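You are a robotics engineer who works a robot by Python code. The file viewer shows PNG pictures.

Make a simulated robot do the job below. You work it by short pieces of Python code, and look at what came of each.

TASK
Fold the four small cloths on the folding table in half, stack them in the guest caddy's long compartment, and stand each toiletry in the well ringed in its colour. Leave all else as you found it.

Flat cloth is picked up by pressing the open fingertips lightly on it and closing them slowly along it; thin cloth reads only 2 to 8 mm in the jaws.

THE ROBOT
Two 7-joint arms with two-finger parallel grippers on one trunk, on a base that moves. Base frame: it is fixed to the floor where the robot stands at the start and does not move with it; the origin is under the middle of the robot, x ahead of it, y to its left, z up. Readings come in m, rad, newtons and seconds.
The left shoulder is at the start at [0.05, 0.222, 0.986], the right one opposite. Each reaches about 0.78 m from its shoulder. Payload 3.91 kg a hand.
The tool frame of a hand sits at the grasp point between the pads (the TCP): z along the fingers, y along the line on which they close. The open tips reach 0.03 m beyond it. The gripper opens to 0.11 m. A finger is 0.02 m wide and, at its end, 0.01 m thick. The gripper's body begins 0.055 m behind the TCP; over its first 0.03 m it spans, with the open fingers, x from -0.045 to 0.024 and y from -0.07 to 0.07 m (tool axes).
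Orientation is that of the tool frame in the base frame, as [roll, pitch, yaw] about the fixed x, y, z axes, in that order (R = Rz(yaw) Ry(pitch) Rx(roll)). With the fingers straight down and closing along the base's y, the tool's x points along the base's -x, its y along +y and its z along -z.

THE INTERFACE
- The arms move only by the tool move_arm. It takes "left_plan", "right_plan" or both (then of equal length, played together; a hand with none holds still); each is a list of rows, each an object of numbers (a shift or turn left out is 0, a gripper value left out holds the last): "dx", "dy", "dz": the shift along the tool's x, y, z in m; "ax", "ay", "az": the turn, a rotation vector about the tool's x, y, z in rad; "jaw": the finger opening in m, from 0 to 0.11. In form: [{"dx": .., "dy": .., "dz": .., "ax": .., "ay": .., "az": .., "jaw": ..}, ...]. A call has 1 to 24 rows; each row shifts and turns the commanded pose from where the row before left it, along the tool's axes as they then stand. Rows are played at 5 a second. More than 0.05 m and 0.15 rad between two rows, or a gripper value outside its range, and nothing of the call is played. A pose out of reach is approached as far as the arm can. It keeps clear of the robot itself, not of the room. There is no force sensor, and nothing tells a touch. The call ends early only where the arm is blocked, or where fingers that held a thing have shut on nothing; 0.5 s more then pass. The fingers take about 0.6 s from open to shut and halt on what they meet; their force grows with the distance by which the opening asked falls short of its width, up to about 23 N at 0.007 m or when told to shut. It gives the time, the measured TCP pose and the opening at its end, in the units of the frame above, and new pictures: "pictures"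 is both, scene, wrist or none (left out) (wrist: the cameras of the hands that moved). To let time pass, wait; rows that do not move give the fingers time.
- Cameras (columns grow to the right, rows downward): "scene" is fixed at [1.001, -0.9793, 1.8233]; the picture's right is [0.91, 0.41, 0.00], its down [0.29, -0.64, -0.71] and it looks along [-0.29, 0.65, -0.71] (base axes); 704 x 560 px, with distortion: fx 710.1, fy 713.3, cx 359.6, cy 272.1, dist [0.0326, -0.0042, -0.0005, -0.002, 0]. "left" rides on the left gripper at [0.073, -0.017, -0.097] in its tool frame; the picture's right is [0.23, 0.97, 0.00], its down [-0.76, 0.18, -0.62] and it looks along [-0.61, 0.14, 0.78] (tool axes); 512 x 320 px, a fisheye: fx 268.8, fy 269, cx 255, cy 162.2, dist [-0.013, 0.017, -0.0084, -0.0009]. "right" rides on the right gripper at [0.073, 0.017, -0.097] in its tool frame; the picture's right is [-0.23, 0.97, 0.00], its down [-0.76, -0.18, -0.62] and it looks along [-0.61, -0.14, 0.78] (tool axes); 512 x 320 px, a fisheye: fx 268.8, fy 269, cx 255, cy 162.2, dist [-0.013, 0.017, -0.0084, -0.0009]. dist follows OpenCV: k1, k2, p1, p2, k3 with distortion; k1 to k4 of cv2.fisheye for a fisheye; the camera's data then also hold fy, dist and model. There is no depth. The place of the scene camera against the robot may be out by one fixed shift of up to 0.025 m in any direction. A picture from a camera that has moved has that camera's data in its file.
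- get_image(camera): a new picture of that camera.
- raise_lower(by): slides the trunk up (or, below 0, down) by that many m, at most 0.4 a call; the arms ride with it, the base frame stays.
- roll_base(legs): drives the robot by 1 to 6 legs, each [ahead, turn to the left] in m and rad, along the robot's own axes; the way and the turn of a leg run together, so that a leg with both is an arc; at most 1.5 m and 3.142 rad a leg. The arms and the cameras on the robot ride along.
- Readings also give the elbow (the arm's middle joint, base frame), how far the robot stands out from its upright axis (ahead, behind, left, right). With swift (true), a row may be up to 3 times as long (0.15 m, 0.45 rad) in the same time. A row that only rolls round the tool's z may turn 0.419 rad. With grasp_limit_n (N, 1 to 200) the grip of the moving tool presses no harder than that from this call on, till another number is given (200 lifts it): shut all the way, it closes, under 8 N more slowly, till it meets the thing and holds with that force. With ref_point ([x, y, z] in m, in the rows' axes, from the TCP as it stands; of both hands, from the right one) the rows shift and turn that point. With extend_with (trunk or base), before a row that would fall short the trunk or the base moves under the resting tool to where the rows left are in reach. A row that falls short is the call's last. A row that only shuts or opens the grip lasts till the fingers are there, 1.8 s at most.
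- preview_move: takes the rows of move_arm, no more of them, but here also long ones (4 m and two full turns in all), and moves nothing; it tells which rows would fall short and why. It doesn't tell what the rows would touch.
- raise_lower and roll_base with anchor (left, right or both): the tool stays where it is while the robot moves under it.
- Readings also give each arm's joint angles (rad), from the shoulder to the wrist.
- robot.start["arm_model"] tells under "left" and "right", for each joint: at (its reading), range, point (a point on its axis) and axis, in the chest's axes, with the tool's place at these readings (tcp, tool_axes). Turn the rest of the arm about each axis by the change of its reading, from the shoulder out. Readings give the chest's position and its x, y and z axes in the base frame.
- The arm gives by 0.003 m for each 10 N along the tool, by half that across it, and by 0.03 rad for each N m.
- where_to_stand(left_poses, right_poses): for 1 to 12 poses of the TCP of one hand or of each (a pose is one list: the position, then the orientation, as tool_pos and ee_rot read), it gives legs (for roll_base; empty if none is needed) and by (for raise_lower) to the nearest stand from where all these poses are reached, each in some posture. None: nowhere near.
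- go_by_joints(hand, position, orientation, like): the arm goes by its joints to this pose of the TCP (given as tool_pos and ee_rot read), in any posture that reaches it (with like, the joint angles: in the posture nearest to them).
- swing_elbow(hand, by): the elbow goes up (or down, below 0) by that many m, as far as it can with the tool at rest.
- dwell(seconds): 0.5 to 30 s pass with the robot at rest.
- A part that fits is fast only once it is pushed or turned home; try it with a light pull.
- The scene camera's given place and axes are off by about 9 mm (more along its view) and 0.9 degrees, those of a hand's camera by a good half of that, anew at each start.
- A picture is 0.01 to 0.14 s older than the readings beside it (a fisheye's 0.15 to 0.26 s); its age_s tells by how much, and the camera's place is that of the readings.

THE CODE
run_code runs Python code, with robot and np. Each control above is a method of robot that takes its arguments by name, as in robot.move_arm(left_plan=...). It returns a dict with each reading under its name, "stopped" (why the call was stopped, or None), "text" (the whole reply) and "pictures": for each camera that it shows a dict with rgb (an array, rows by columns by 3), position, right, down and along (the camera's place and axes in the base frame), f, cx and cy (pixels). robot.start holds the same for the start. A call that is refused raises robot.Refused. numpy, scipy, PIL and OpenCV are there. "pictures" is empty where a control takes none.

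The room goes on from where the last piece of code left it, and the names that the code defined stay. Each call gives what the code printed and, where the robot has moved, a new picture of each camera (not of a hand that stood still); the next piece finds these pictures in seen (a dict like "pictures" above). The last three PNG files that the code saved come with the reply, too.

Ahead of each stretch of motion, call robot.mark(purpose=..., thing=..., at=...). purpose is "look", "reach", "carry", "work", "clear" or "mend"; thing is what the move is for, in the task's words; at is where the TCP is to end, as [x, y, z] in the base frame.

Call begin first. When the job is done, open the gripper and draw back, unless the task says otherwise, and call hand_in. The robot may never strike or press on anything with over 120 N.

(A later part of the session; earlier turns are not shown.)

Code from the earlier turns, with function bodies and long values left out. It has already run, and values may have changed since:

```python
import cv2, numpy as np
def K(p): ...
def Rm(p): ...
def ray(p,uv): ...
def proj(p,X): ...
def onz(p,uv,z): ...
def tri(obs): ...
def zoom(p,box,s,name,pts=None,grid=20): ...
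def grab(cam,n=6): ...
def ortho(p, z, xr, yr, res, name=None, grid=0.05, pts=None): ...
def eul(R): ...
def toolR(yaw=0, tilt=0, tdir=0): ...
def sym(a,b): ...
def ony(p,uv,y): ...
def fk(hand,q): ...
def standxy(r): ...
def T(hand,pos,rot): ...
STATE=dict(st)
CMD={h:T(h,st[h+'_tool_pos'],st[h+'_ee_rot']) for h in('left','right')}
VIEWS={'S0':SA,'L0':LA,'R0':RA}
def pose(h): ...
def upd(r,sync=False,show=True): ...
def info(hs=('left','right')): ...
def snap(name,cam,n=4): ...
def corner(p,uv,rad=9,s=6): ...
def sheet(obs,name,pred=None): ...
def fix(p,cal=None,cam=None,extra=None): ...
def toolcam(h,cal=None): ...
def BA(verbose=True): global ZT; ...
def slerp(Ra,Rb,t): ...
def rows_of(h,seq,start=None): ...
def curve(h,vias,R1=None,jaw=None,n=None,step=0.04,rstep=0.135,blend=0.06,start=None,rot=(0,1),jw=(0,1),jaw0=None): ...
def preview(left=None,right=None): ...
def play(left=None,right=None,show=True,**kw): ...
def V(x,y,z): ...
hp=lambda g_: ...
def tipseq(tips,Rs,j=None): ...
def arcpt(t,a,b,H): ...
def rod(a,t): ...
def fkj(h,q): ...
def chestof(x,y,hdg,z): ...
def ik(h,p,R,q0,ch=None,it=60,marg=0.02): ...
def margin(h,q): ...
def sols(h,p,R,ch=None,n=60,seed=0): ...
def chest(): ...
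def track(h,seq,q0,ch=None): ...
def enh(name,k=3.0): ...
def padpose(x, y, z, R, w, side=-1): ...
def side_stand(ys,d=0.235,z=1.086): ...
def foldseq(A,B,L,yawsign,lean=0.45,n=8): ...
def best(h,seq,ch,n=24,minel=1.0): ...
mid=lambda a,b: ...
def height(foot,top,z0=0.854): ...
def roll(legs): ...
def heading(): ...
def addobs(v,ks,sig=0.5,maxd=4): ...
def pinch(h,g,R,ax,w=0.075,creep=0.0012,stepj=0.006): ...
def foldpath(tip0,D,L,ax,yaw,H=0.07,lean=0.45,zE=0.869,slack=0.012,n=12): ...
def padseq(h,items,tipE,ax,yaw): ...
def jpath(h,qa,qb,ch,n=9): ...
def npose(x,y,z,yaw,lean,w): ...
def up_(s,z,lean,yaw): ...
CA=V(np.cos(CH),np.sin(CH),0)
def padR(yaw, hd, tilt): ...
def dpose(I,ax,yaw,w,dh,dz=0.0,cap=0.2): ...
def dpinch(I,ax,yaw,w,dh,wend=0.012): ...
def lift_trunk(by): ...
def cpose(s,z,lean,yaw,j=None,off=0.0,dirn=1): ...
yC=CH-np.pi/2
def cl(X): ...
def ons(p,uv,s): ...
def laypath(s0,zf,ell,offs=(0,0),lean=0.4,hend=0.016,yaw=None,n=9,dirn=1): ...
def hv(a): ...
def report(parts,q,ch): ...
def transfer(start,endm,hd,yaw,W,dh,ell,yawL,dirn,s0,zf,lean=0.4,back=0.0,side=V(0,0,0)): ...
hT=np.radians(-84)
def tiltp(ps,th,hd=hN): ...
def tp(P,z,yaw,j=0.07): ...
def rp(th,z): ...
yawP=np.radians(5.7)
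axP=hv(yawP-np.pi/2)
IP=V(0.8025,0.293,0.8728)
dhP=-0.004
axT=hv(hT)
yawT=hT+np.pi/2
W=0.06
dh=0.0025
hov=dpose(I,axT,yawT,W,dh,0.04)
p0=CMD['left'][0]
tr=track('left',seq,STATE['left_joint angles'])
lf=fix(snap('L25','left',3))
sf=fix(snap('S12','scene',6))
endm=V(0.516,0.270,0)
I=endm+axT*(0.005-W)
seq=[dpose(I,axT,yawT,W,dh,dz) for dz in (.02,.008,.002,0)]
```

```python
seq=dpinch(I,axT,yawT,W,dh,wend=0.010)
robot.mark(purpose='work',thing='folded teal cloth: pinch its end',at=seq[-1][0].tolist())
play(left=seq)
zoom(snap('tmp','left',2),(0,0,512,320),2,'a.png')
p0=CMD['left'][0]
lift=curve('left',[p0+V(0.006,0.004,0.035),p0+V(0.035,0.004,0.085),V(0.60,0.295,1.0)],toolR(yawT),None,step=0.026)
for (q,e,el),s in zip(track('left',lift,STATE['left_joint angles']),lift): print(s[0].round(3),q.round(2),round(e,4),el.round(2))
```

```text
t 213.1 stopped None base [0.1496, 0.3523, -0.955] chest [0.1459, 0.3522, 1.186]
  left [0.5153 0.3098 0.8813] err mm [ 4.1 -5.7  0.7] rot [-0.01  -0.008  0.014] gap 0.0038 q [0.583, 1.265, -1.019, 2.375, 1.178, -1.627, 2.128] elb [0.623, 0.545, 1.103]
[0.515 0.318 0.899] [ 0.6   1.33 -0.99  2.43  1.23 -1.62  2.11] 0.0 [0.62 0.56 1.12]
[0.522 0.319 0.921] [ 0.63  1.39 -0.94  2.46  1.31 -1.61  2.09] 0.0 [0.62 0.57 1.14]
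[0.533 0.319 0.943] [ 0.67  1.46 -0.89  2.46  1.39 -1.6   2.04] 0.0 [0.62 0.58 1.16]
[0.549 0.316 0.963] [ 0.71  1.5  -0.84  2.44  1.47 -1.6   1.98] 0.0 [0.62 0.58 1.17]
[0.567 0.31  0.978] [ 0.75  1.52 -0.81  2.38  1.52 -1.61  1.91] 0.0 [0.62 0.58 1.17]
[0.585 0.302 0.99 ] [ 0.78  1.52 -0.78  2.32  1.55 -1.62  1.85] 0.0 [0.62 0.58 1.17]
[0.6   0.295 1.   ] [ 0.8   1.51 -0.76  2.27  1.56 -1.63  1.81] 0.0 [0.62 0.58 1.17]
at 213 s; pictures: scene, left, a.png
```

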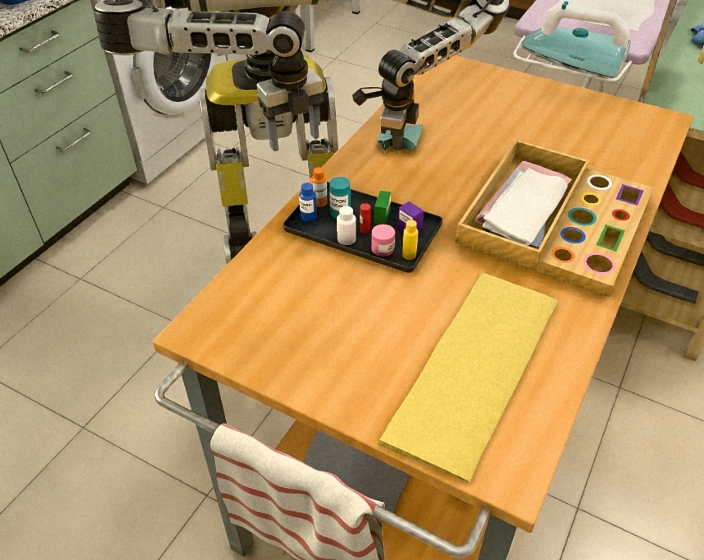

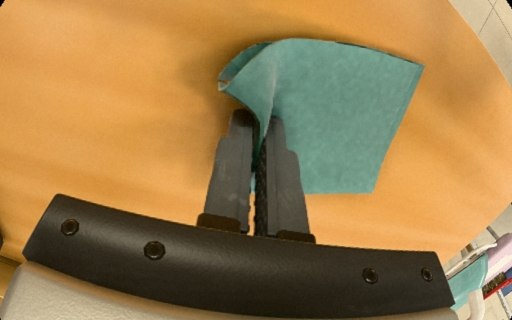

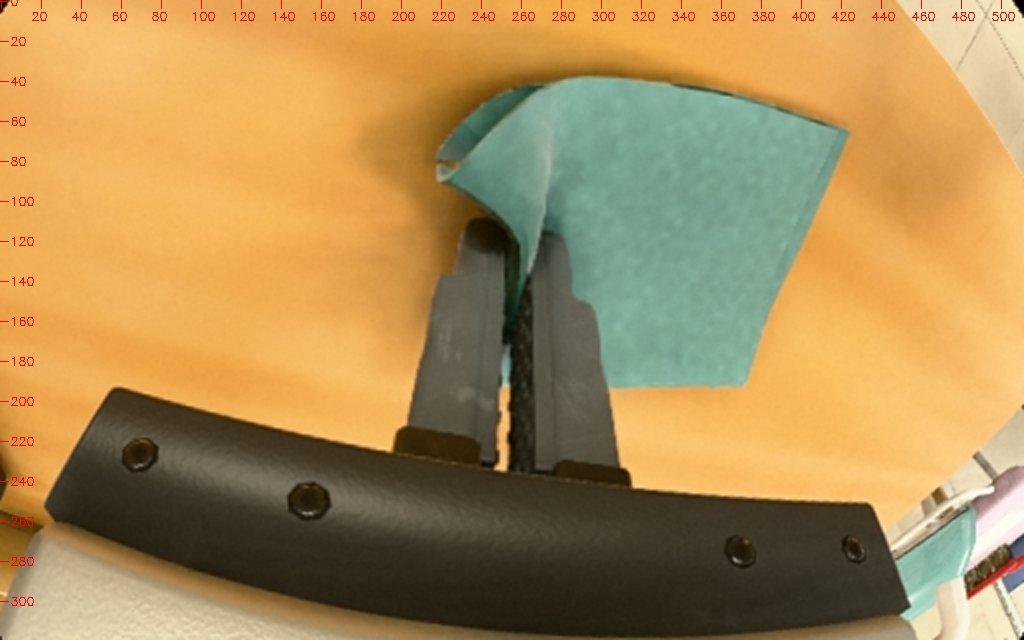

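```python
robot.mark(purpose='carry',thing='folded teal cloth',at=cpose(0.01,0.9,0.4,yC)[0].tolist())
play(left=lift)
zoom(snap('tmp','left',1),(0,0,512,320),2,'a.png')
zoom(snap('tmps','scene',2),(380,60,500,180),7,'b.png')
```

```text
t 214.9 stopped None base [0.1496, 0.3523, -0.955] chest [0.1461, 0.3527, 1.186]
  left [0.6037 0.2935 0.9984] err mm [ 3.7 -1.5 -1.6] rot [ 0.006 -0.006  0.009] gap 0.0038 q [0.787, 1.492, -0.75, 2.258, 1.546, -1.641, 1.812] elb [0.6189, 0.58, 1.17]
at 215 s; pictures: scene, left, a.png, b.png
```

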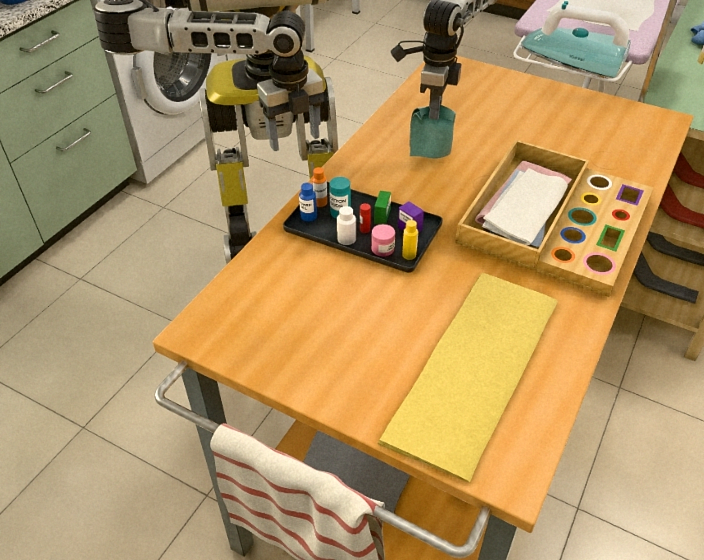

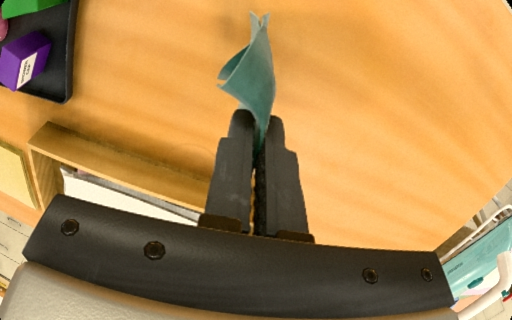

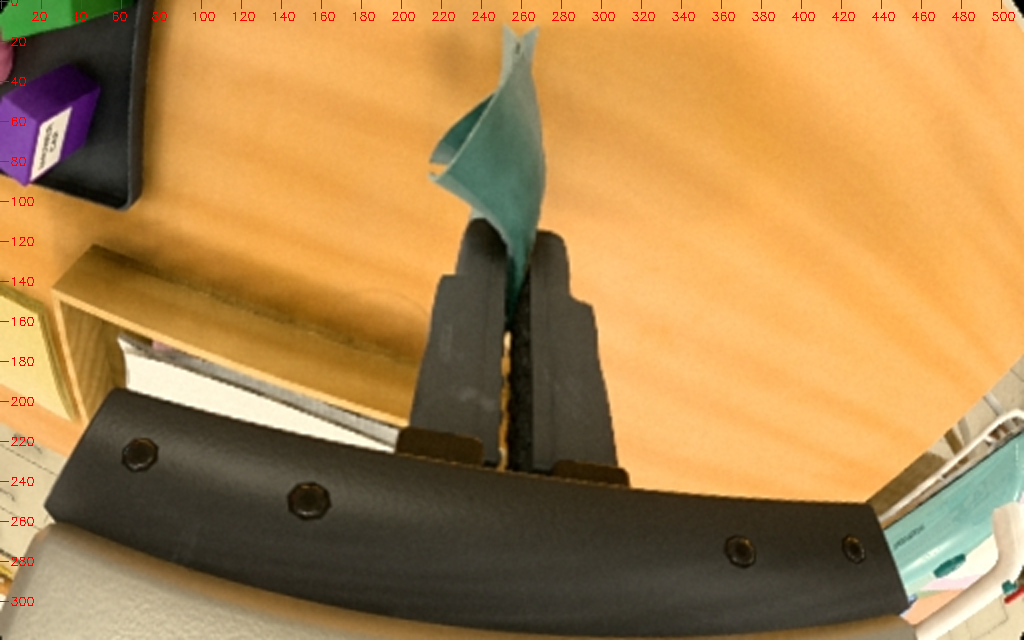

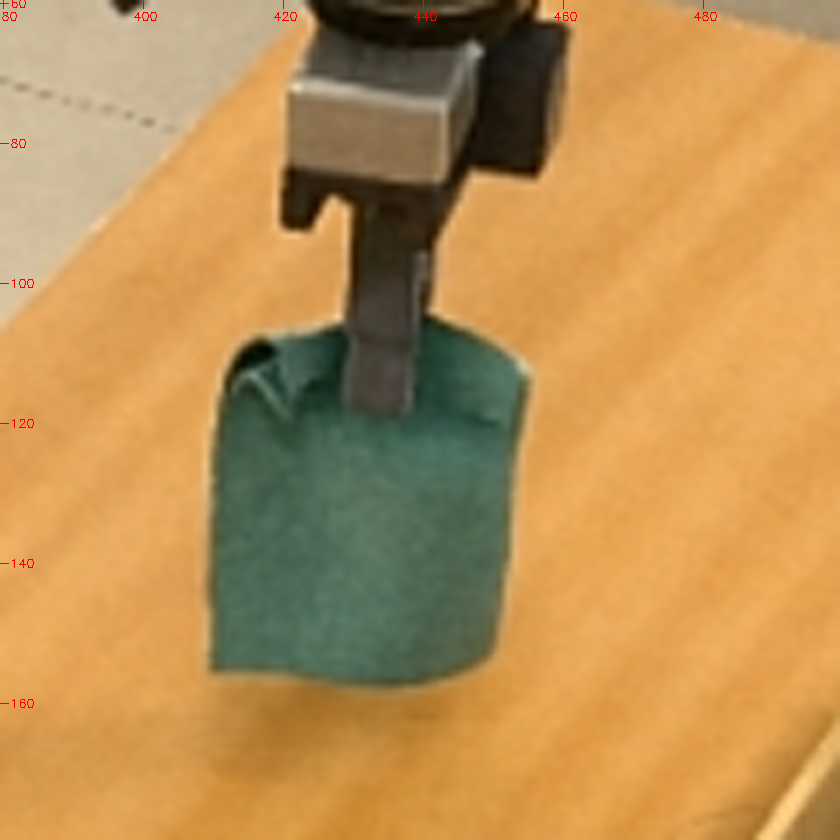

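```python
lay=laypath(-0.082,0.881,0.09,offs=(-0.002,-0.002),n=6,hend=0.015)
c1=cpose(-0.085,1.005,0,yC,off=-0.008)[0];c2=cpose(-0.084,0.982,0,yC,off=-0.002)[0]
go=curve('left',[V(0.68,0.24,1.04),c1,c2],toolR(yC),None,step=0.034,rot=(0,0.8),blend=0.05)
for l in go[-4:]+lay: print(cl(l[0]+l[1][:,2]*0.03))
tipE=lay[-1][0]+lay[-1][1][:,2]*0.03;zt=tipE[2]
rel=padseq('left',[(-.006,zt,.3,.02),(-.009,zt,.18,.042),(-.011,zt,.06,.065),(-.012,zt,0,.08)],tipE,-CA,yC)
tr=track('left',go+lay+rel,STATE['left_joint angles']);print(max(t[1] for t in tr),np.array([t[0] for t in tr]).min(0).round(2))
assert max(t[1] for t in tr)<1e-3
robot.mark(purpose='carry',thing='folded teal cloth onto the stack',at=lay[-1][0].tolist())
play(left=go+[go[-1]]+lay)
zoom(snap('tmp','left',2),(0,0,512,320),2,'a.png')
zoom(snap('tmps','scene',3),(440,110,620,270),5,'b.png')
```

```text
[[-0.054, -0.058, 1.007]]
[[-0.068, -0.034, 1.005]]
[[-0.081, -0.013, 1.0]]
[[-0.084, -0.002, 0.982]]
[[-0.069, -0.002, 0.968]]
[[-0.048, -0.002, 0.952]]
[[-0.032, -0.002, 0.938]]
[[-0.019, -0.002, 0.924]]
[[-0.009, -0.002, 0.912]]
[[-0.001, -0.002, 0.902]]
[[0.001, -0.002, 0.896]]
0.00015854394864644517 [ 0.77  0.65 -0.92  0.66  1.05 -1.95  0.71]
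t 219.5 stopped None base [0.1496, 0.3523, -0.955] chest [0.1461, 0.3528, 1.1842]
  left [0.8443 0.2295 0.9237] err mm [4.3 1.7 0.1] rot [-0.    -0.007  0.012] gap 0.0038 q [0.853, 1.145, -0.77, 1.122, 1.562, -1.292, 0.71] elb [0.638, 0.501, 1.106]
at 220 s; pictures: scene, left, a.png, b.png
```

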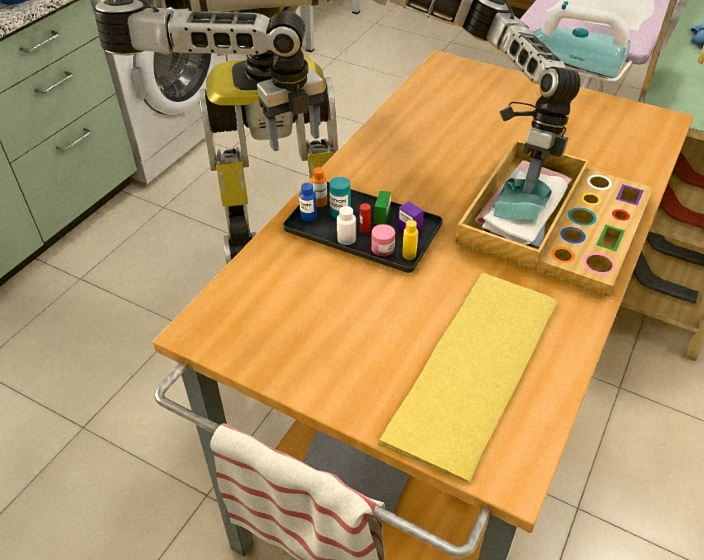

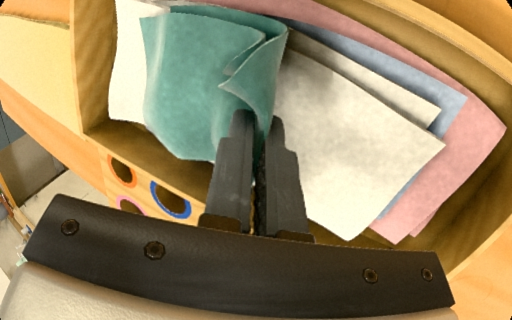

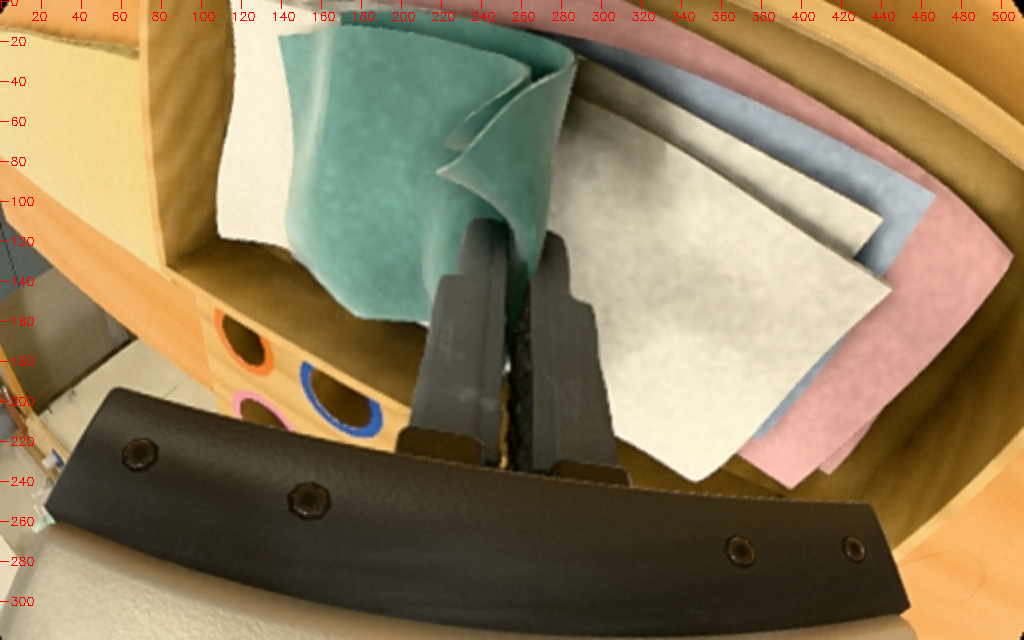

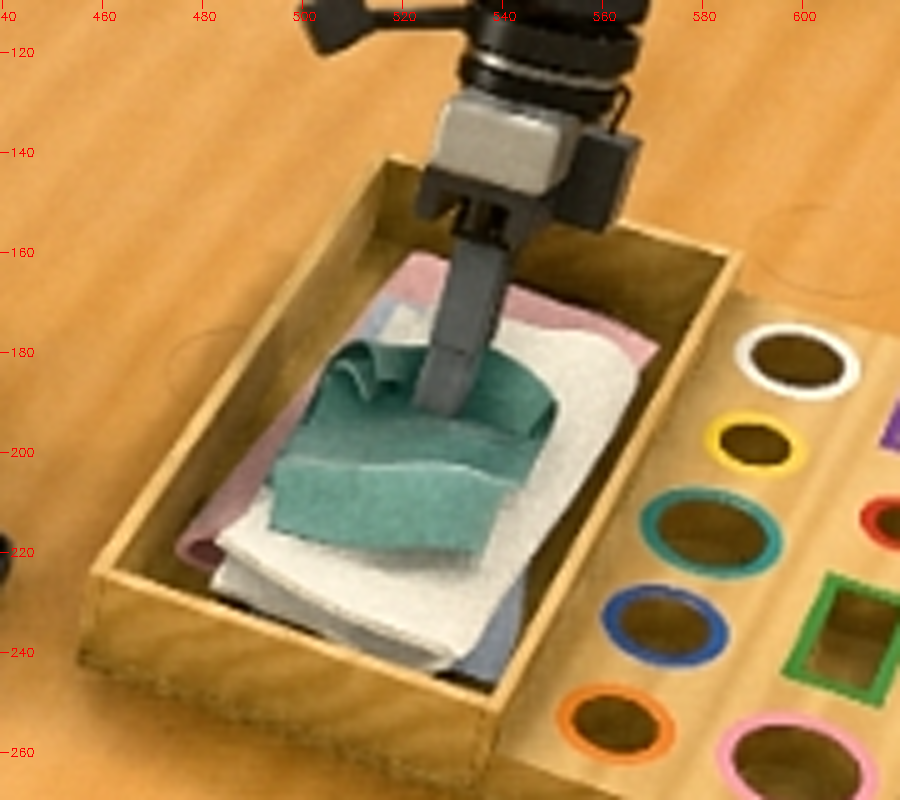

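```python
seq=[cpose(0.010,0.897,0.4,yC,off=0.001),cpose(0.021,0.896,0.4,yC,off=0.004)]
play(left=seq+[seq[-1]])
zoom(snap('tmp','left',2),(0,0,512,320),2,'a.png')
zoom(snap('tmps','scene',3),(440,110,620,270),5,'b.png')
```

```text
t 220.3 stopped None base [0.1496, 0.3523, -0.955] chest [0.1461, 0.3526, 1.1842]
  left [0.8514 0.2484 0.9238] err mm [3.8 1.1 0.2] rot [ 0.002 -0.007  0.012] gap 0.0038 q [0.829, 1.178, -0.754, 1.108, 1.592, -1.293, 0.665] elb [0.637, 0.51, 1.109]
at 220 s; pictures: scene, left, a.png, b.png
```

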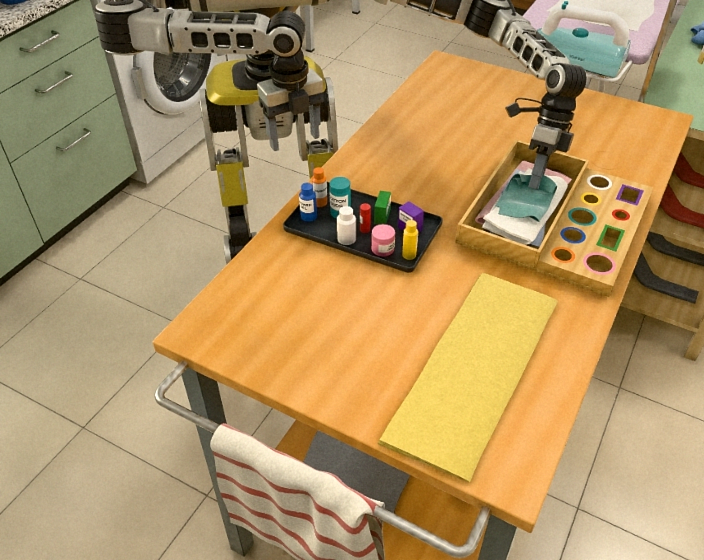

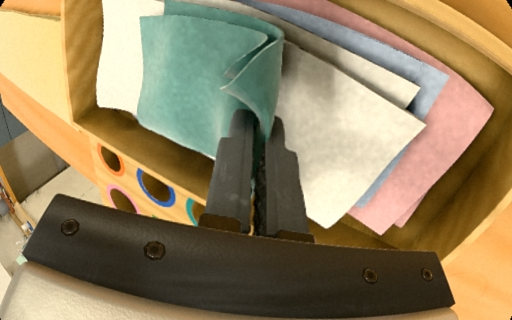

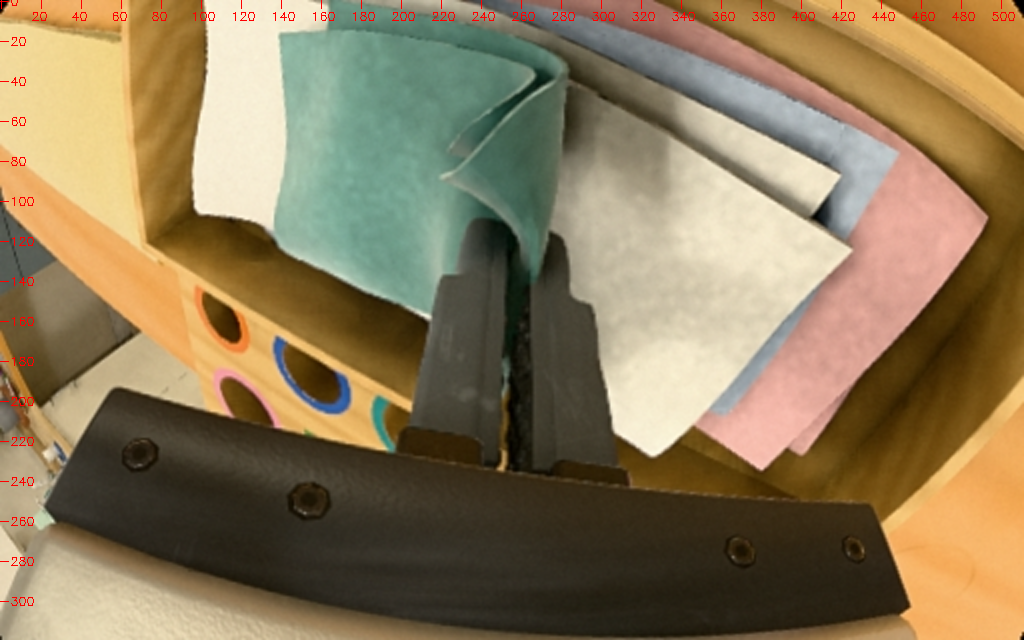

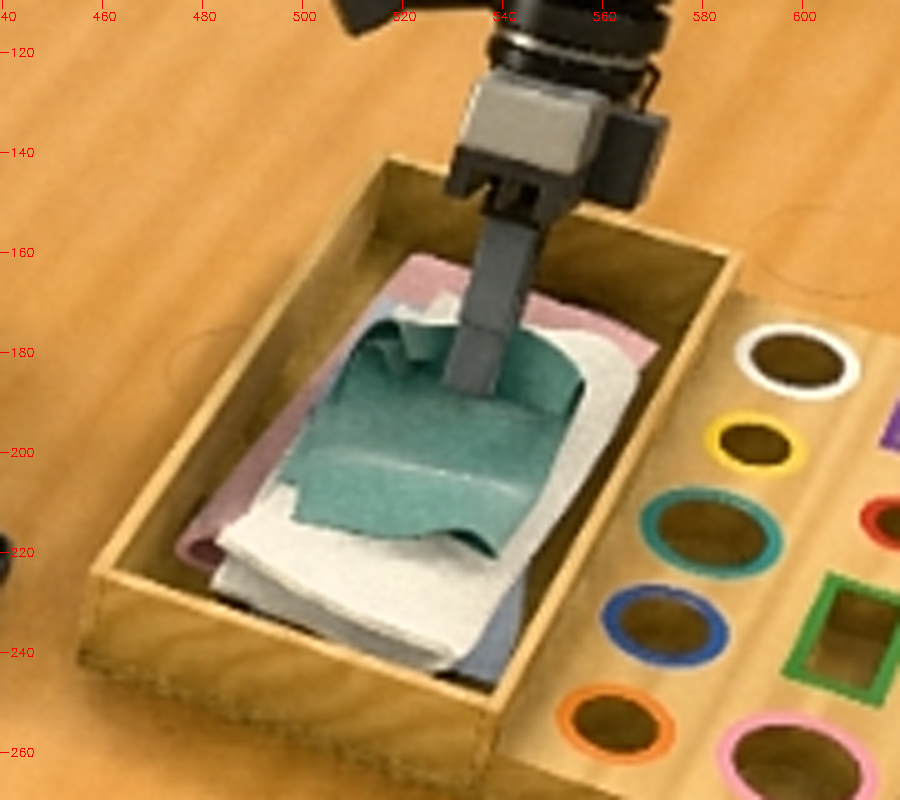

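```python
e=cpose(0.033,0.896,0.4,yC,off=0.006);tipE=e[0]+e[1][:,2]*0.03;zt=0.897
rel=padseq('left',[(-.006,zt,.3,.02),(-.009,zt,.18,.042),(-.011,zt,.06,.065),(-.012,zt,0,.08)],tipE,-CA,yC)
play(left=[cpose(0.027,0.897,0.4,yC,off=0.005),e],show=False)
robot.mark(purpose='clear',thing='teal cloth',at=rel[-1][0].tolist())
play(left=rel+[rel[-1]])
zoom(snap('L26','left',2),(0,0,512,320),2,'a.png')
zoom(snap('S13','scene',3),(465,140,595,255),7,'b.png')
```

```text
t 222.4 stopped None base [0.1496, 0.3523, -0.955] chest [0.1461, 0.3525, 1.1842]
  left [0.8562 0.2766 0.9263] err mm [ 4.4  1.3 -0.7] rot [ 0.003 -0.007  0.009] gap 0.0802 q [1.028, 1.082, -0.902, 1.035, 1.262, -1.592, 0.752] elb [0.645, 0.474, 1.115]
at 222 s; pictures: scene, left, a.png, b.png
```

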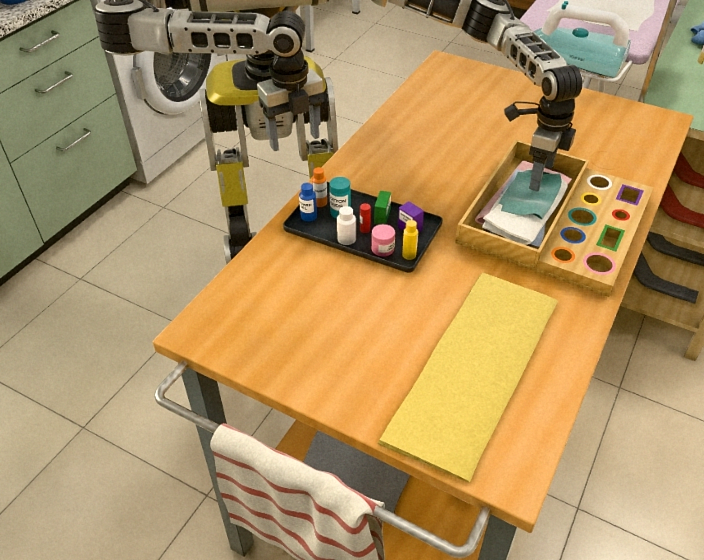

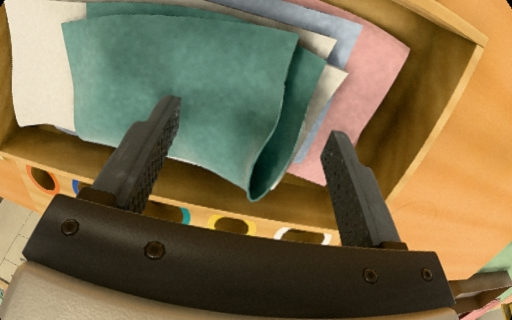

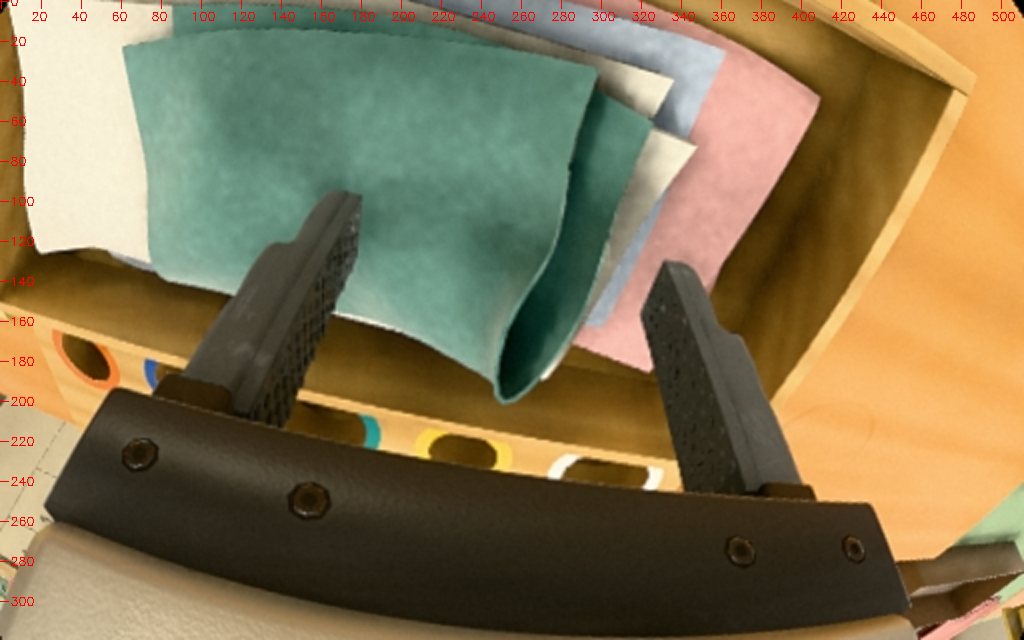

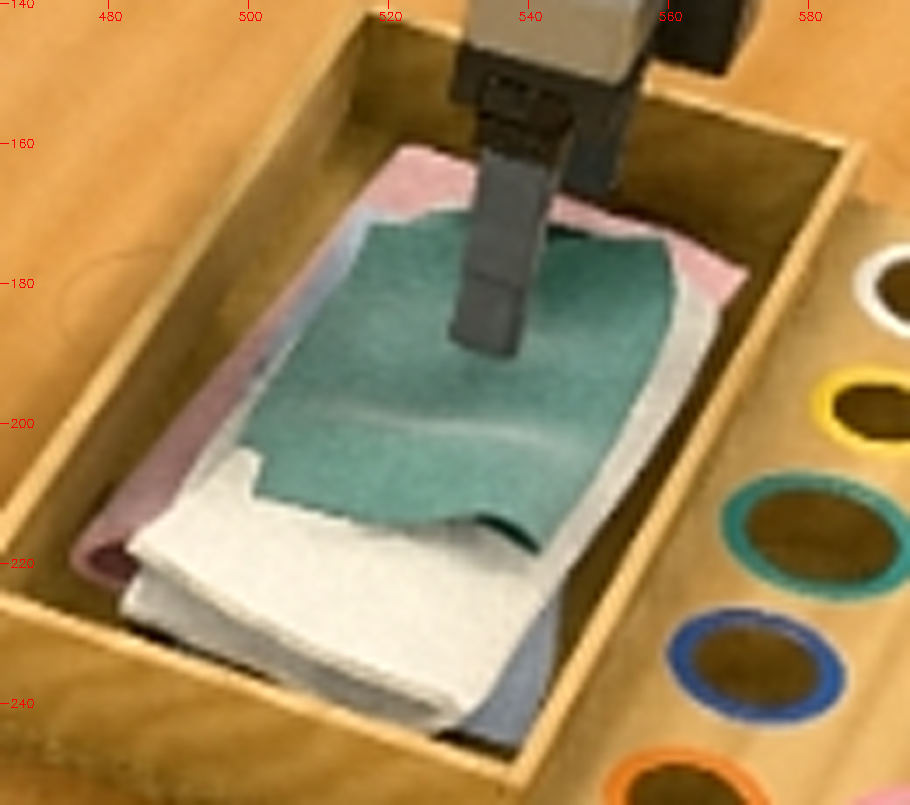

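```python
sf=fix(snap('S13','scene',4));lf=fix(snap('L26','left',3))
for nm,a,b in [('crease +y',(559.5,174),(252,201)),('top +y',(517,172),(297,34)),('top -y',(501,210),(61,23)),('low -y',(498.5,202.5),(86,2)),('crease -y',(541.5,218),(76,137))]:
    X,e=tri([(sf,a),(lf,b)]);print(nm,X.round(3),cl(X),np.round(e,4))
print(cl(onz(lf,[(325,58)],0.88)))
```

```text
crease +y [0.894 0.281 0.913] [[0.07, 0.047, 0.913]] [0.0015 0.0015]
top +y [0.805 0.289 0.884] [[0.071, -0.041, 0.884]] [0.0014 0.0014]
top -y [0.809 0.154 0.881] [[-0.063, -0.027, 0.881]] [0.0003 0.0003]
low -y [0.797 0.174 0.882] [[-0.044, -0.04, 0.882]] [0.0003 0.0003]
crease -y [0.889 0.156 0.887] [[-0.055, 0.053, 0.887]] [0.0017 0.0017]
[[0.091, -0.031, 0.88]]
at 222 s; pictures: none, as the robot has not moved
```

```python
pat=[cpose(0.058,0.913,0,yC,0.08,off=0.004),cpose(0.040,0.927,0,yC,0.08,off=0.012),cpose(0.016,0.925,0,yC,0.08,off=0.030),cpose(0.010,0.908,0,yC,0.08,off=0.035),cpose(0.014,0.894,0,yC,0.08,off=0.035),cpose(0.017,0.887,0,yC,0.08,off=0.035),cpose(0.017,0.887,0,yC,0.08,off=0.035),cpose(0.017,0.897,0,yC,0.08,off=0.034),cpose(0.014,0.912,0,yC,0.08,off=0.015),cpose(0.010,0.912,0,yC,0.08,off=-0.012)]
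robot.mark(purpose='work',thing='teal cloth: pat its raised corner flat',at=pat[5][0].tolist())
play(left=pat+[pat[-1]])
lf=fix(snap('L27','left',2))
ortho(lf,0.882,(0.74,0.94),(0.06,0.38),0.0004,'a.png',grid=0.02)
zoom(snap('S14','scene',3),(465,140,595,255),7,'b.png')
```

```text
t 224.9 stopped None base [0.1496, 0.3523, -0.955] chest [0.1462, 0.3526, 1.1863]
  left [0.8335 0.2271 0.9411] err mm [ 3.7  1.2 -0.9] rot [ 0.001 -0.007  0.01 ] gap 0.0802 q [1.08, 0.995, -0.908, 1.073, 1.22, -1.649, 0.866] elb [0.646, 0.447, 1.114]
at 225 s; pictures: scene, left, a.png, b.png
```

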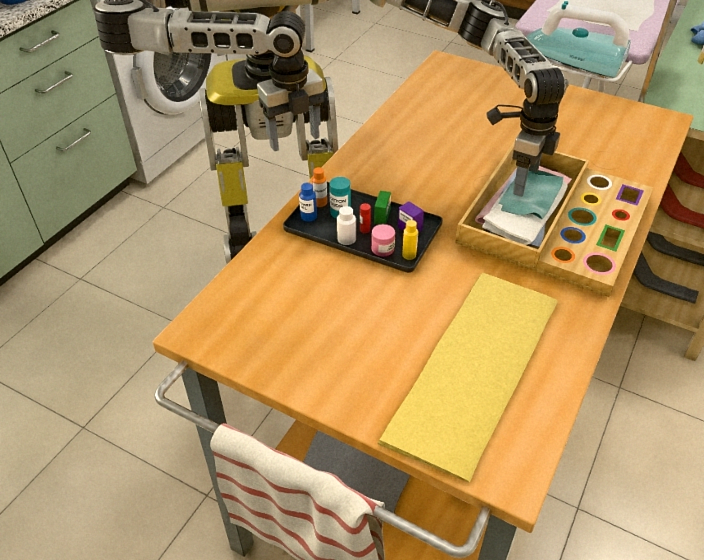

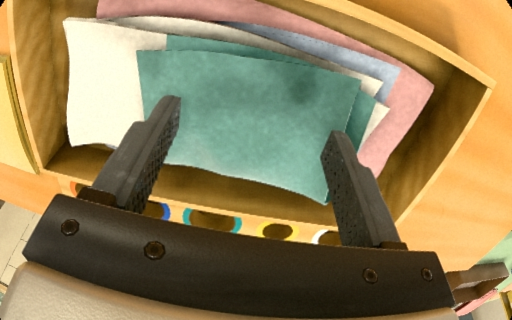

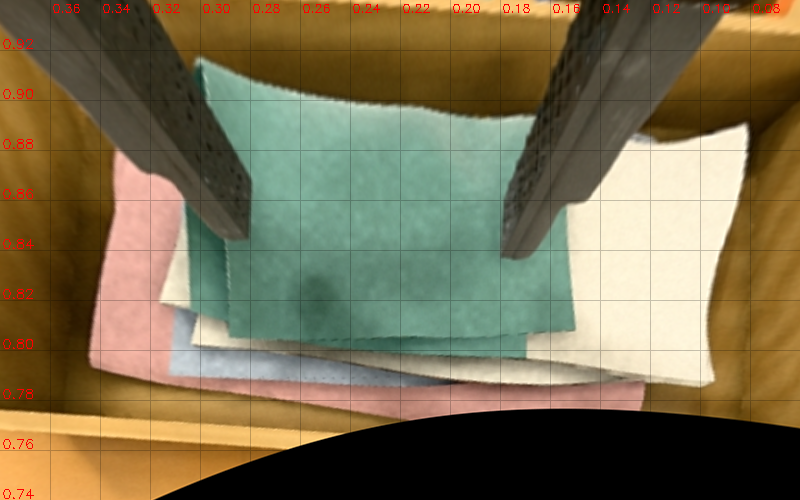

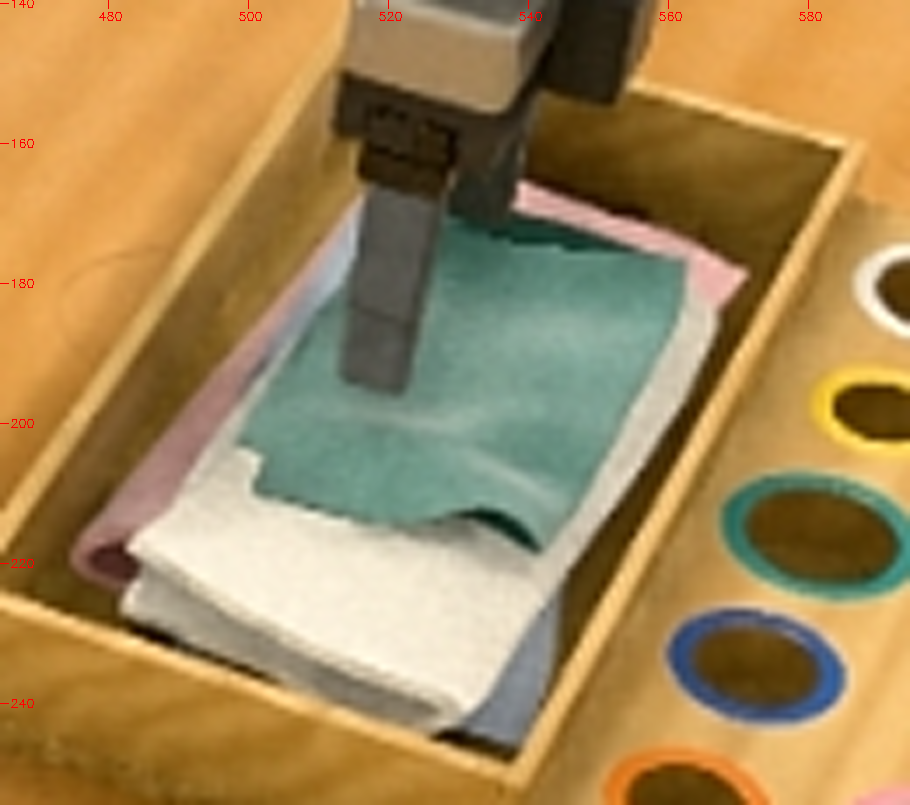

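```python
hp=np.radians(74);axP=hv(hp);yawP=hp-np.pi/2;IP=V(0.7925,0.184,0.8768);dhP=-0.0022
seq=[dpose(IP,axP,yawP,0.076,dhP,0.022)];seq[0]=(0.5*seq[0][0]+0.5*CMD['left'][0],slerp(CMD['left'][1],seq[0][1],0.55),0.076)
seq+=[dpose(IP,axP,yawP,0.072,dhP,dz) for dz in(0.016,0.005,0.0)]
robot.mark(purpose='mend',thing='teal cloth: square its top layer',at=seq[-1][0].tolist())
play(left=seq+[seq[-1]])
lf=fix(snap('L28','left',2))
ortho(lf,0.88,(0.74,0.94),(0.06,0.38),0.0004,'b.png',grid=0.02)
```

```text
t 226.2 stopped None base [0.1496, 0.3524, -0.955] chest [0.1458, 0.3528, 1.1863]
  left [0.8063 0.2184 0.9087] err mm [4.1 0.6 0.9] rot [ 0.006 -0.009  0.009] gap 0.0718 q [1.0, 0.991, -0.934, 1.178, 1.208, -1.604, 0.771] elb [0.642, 0.451, 1.101]
at 226 s; pictures: scene, left, b.png
```

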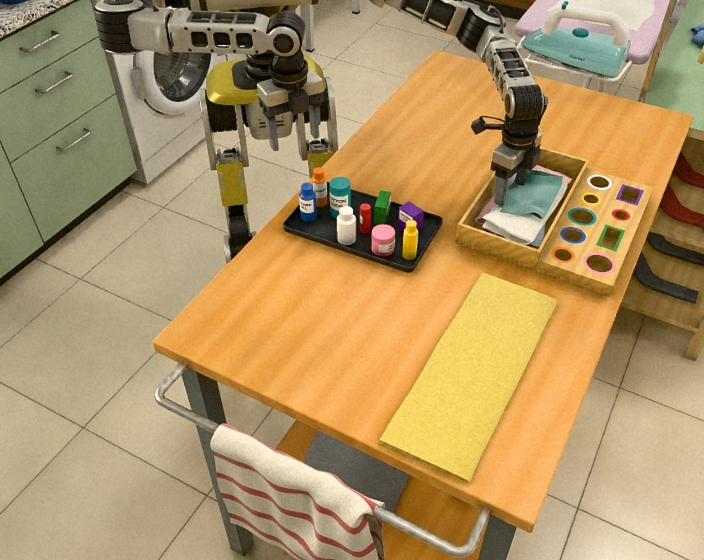

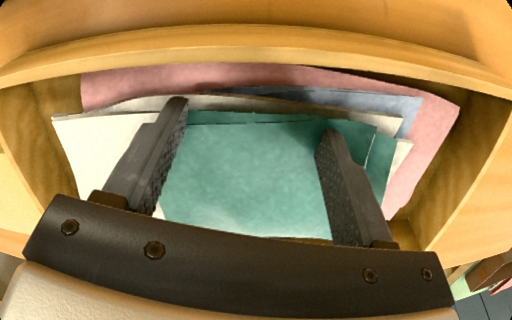

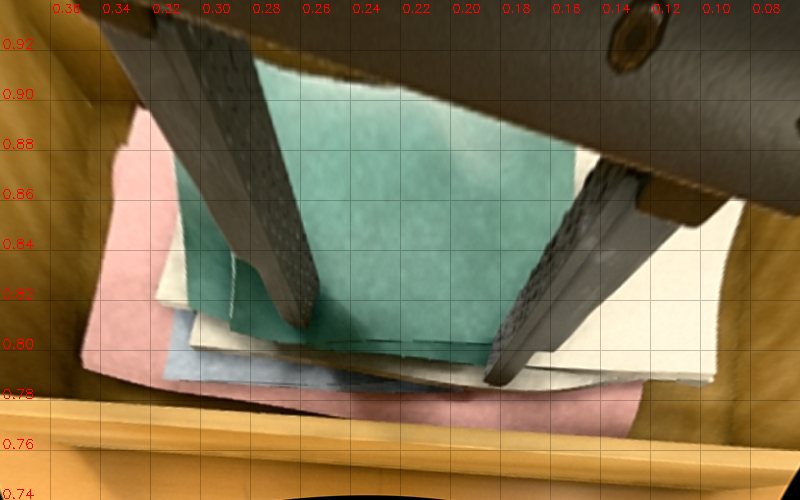

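```python
seq=[dpose(IP,axP,yawP,w,dhP,0) for w in(0.077,0.082,0.087,0.092)]
play(left=seq+[seq[-1]])
lf=fix(snap('L29','left',2));snap('tmps','scene',4)
ortho(lf,0.88,(0.74,0.94),(0.06,0.38),0.0004,'b.png',grid=0.02)
zoom(VIEWS['tmps'],(465,140,595,255),7,'c.png')
```

```text
t 227.2 stopped None base [0.1496, 0.3523, -0.955] chest [0.1456, 0.3526, 1.1863]
  left [0.809  0.2267 0.909 ] err mm [ 4.  -0.9  1.2] rot [-0.004 -0.008  0.009] gap 0.092 q [0.979, 1.023, -0.92, 1.194, 1.229, -1.587, 0.757] elb [0.642, 0.461, 1.102]
at 227 s; pictures: scene, left, b.png, c.png
```

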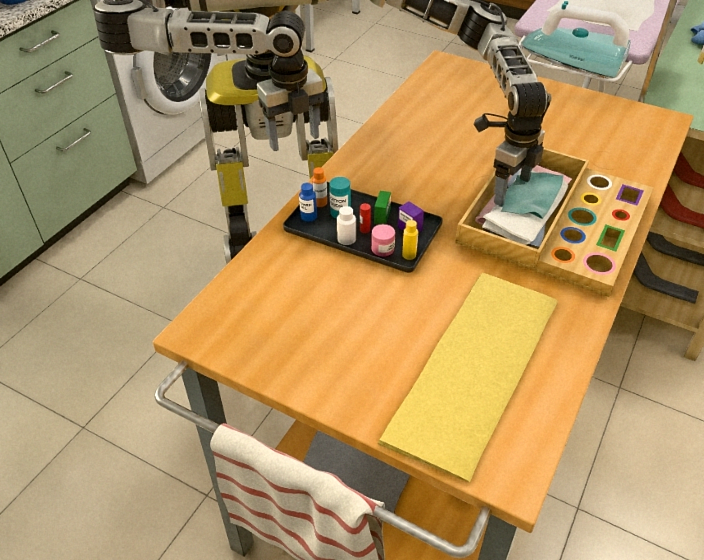

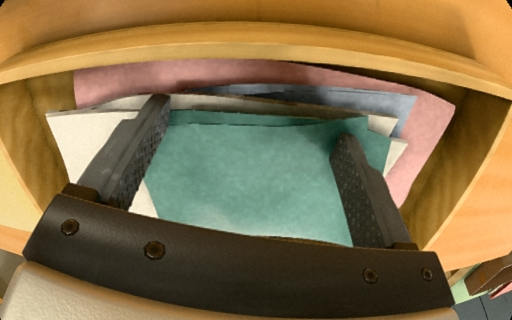

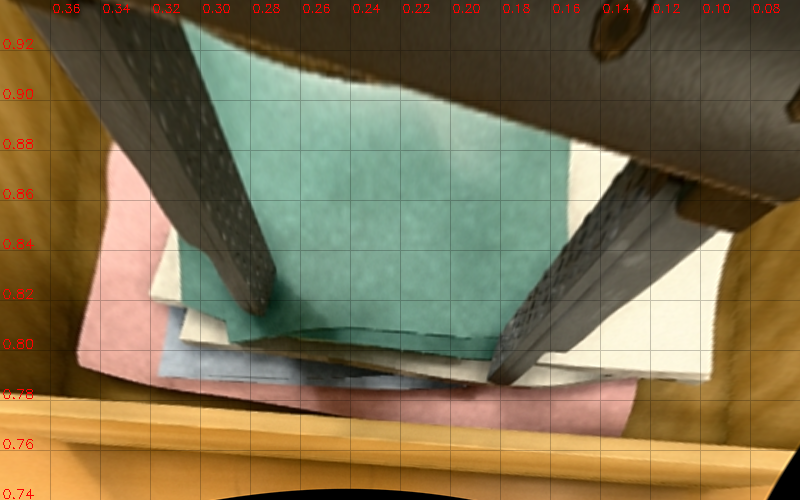

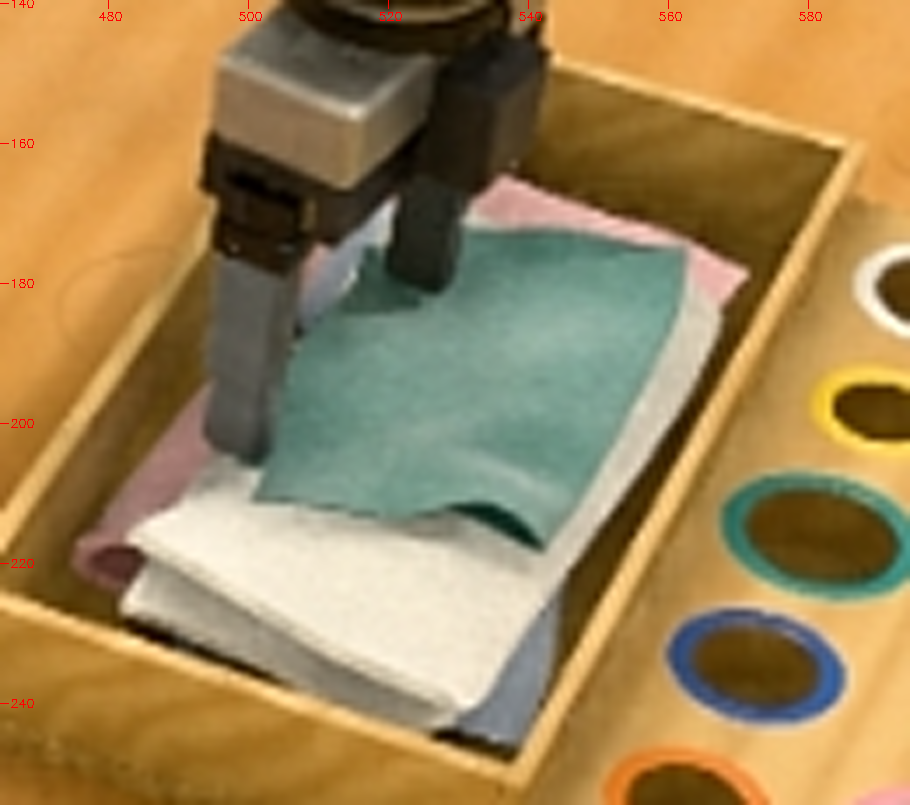

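```python
IP2=IP+V(-0.0055,0.002,0)
seq=[dpose(IP,axP,yawP,0.092,dhP,0.006),dpose(IP,axP,yawP,0.088,dhP,0.013),dpose(IP2,axP,yawP,0.072,dhP,0.013),dpose(IP2,axP,yawP,0.072,dhP,0.006),dpose(IP2,axP,yawP,0.072,dhP,0.0003),dpose(IP2,axP,yawP,0.072,dhP,0.0003)]
seq+=[dpose(IP2,axP,yawP,w,dhP,0.0003) for w in(0.077,0.082,0.087,0.092)]
play(left=seq+[seq[-1]])
lf=fix(snap('L29','left',2));snap('tmps','scene',4)
ortho(lf,0.88,(0.74,0.94),(0.06,0.38),0.0004,'b.png',grid=0.02)
zoom(VIEWS['tmps'],(465,140,595,255),7,'c.png')
```

```text
t 229.6 stopped None base [0.1496, 0.3523, -0.955] chest [0.1458, 0.3526, 1.1863]
  left [0.8034 0.2293 0.9085] err mm [ 3.9 -0.3  0.4] rot [ 0.006 -0.007  0.009] gap 0.0916 q [0.963, 1.033, -0.913, 1.227, 1.227, -1.599, 0.78] elb [0.642, 0.465, 1.102]
at 230 s; pictures: scene, left, b.png, c.png
```

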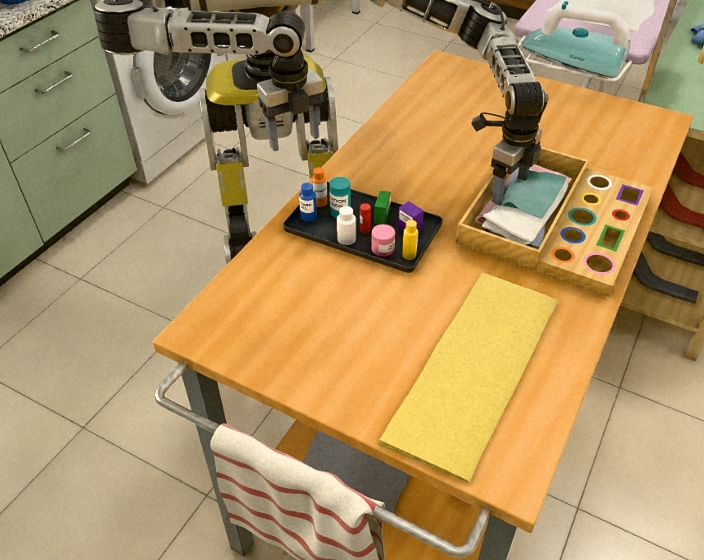

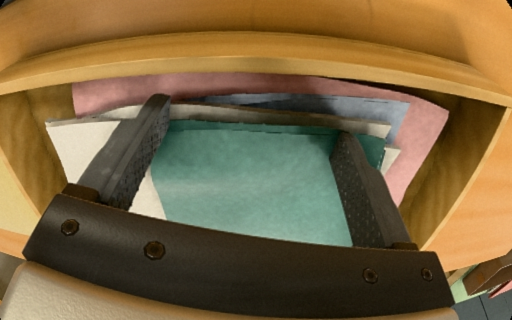

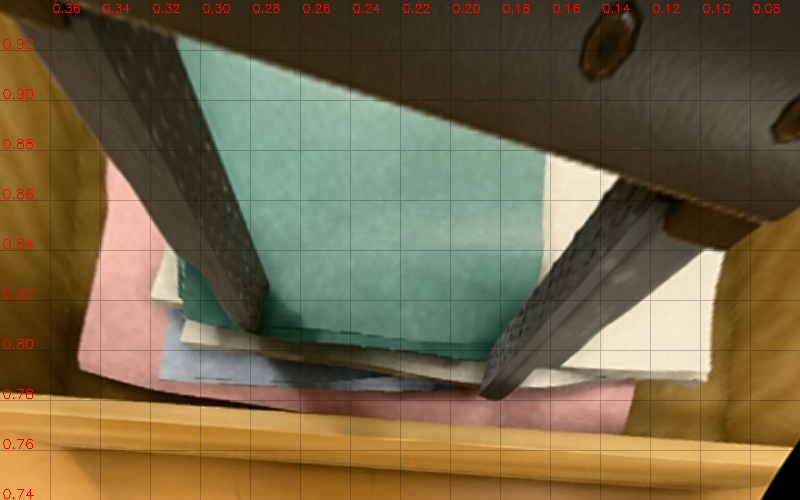

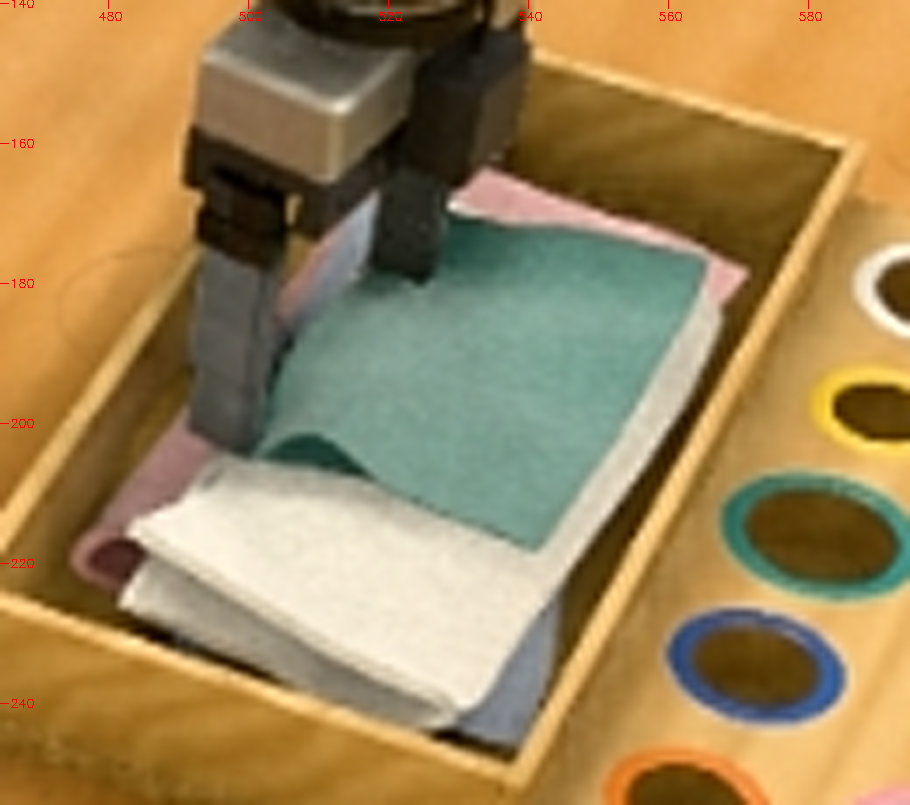

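```python
sS=snap('S15','scene',24)
zoom(sS,(280,155,450,280),7,'a.png',grid=10)
zoom(VIEWS['L6'],(0,0,512,320),2,'b.png')
zoom(VIEWS['R6'],(200,0,460,200),4,'c.png')
for k in ['L0','L1','L2','L6','R0','R1','R4','R6','L11','L12','L15','L17','L20','L21','L27']: print(k,np.round(VIEWS[k]['position'],3),np.round(VIEWS[k]['along'],2),VIEWS[k].get('age_s'))
```

```text
L0 [0.366 0.359 1.164] [ 0.61  0.14 -0.78] 0.219
L1 [0.366 0.359 1.263] [ 0.61  0.14 -0.78] 0.233
L2 [0.578 0.196 1.264] [ 0.62 -0.07 -0.78] 0.22
L6 [0.633 0.069 1.11 ] [-0.53 -0.33 -0.78] 0.217
R0 [ 0.198 -0.336  1.184] [ 0.61 -0.14 -0.78] 0.237
R1 [ 0.198 -0.336  1.283] [ 0.61 -0.14 -0.78] 0.217
R4 [ 0.452 -0.122  1.049] [ 0.6  -0.16 -0.78] 0.22
R6 [0.365 0.073 1.148] [ 0.4  -0.48 -0.78] 0.216
L11 [0.858 0.321 1.225] [ 0.07 -0.63 -0.78] 0.244
L12 [0.757 0.078 1.187] [ 0.62  0.1  -0.78] 0.231
L15 [0.778 0.321 1.181] [ 0.62  0.1  -0.78] 0.243
L17 [0.716 0.189 1.083] [ 0.73  0.1  -0.68] 0.234
L20 [0.804 0.262 1.038] [ 0.63  0.02 -0.78] 0.217
L21 [0.798 0.238 1.012] [ 0.63  0.04 -0.78] 0.234
L27 [0.759 0.215 1.037] [ 0.62  0.1  -0.78] 0.237
at 230 s; pictures: a.png, b.png, c.png
```

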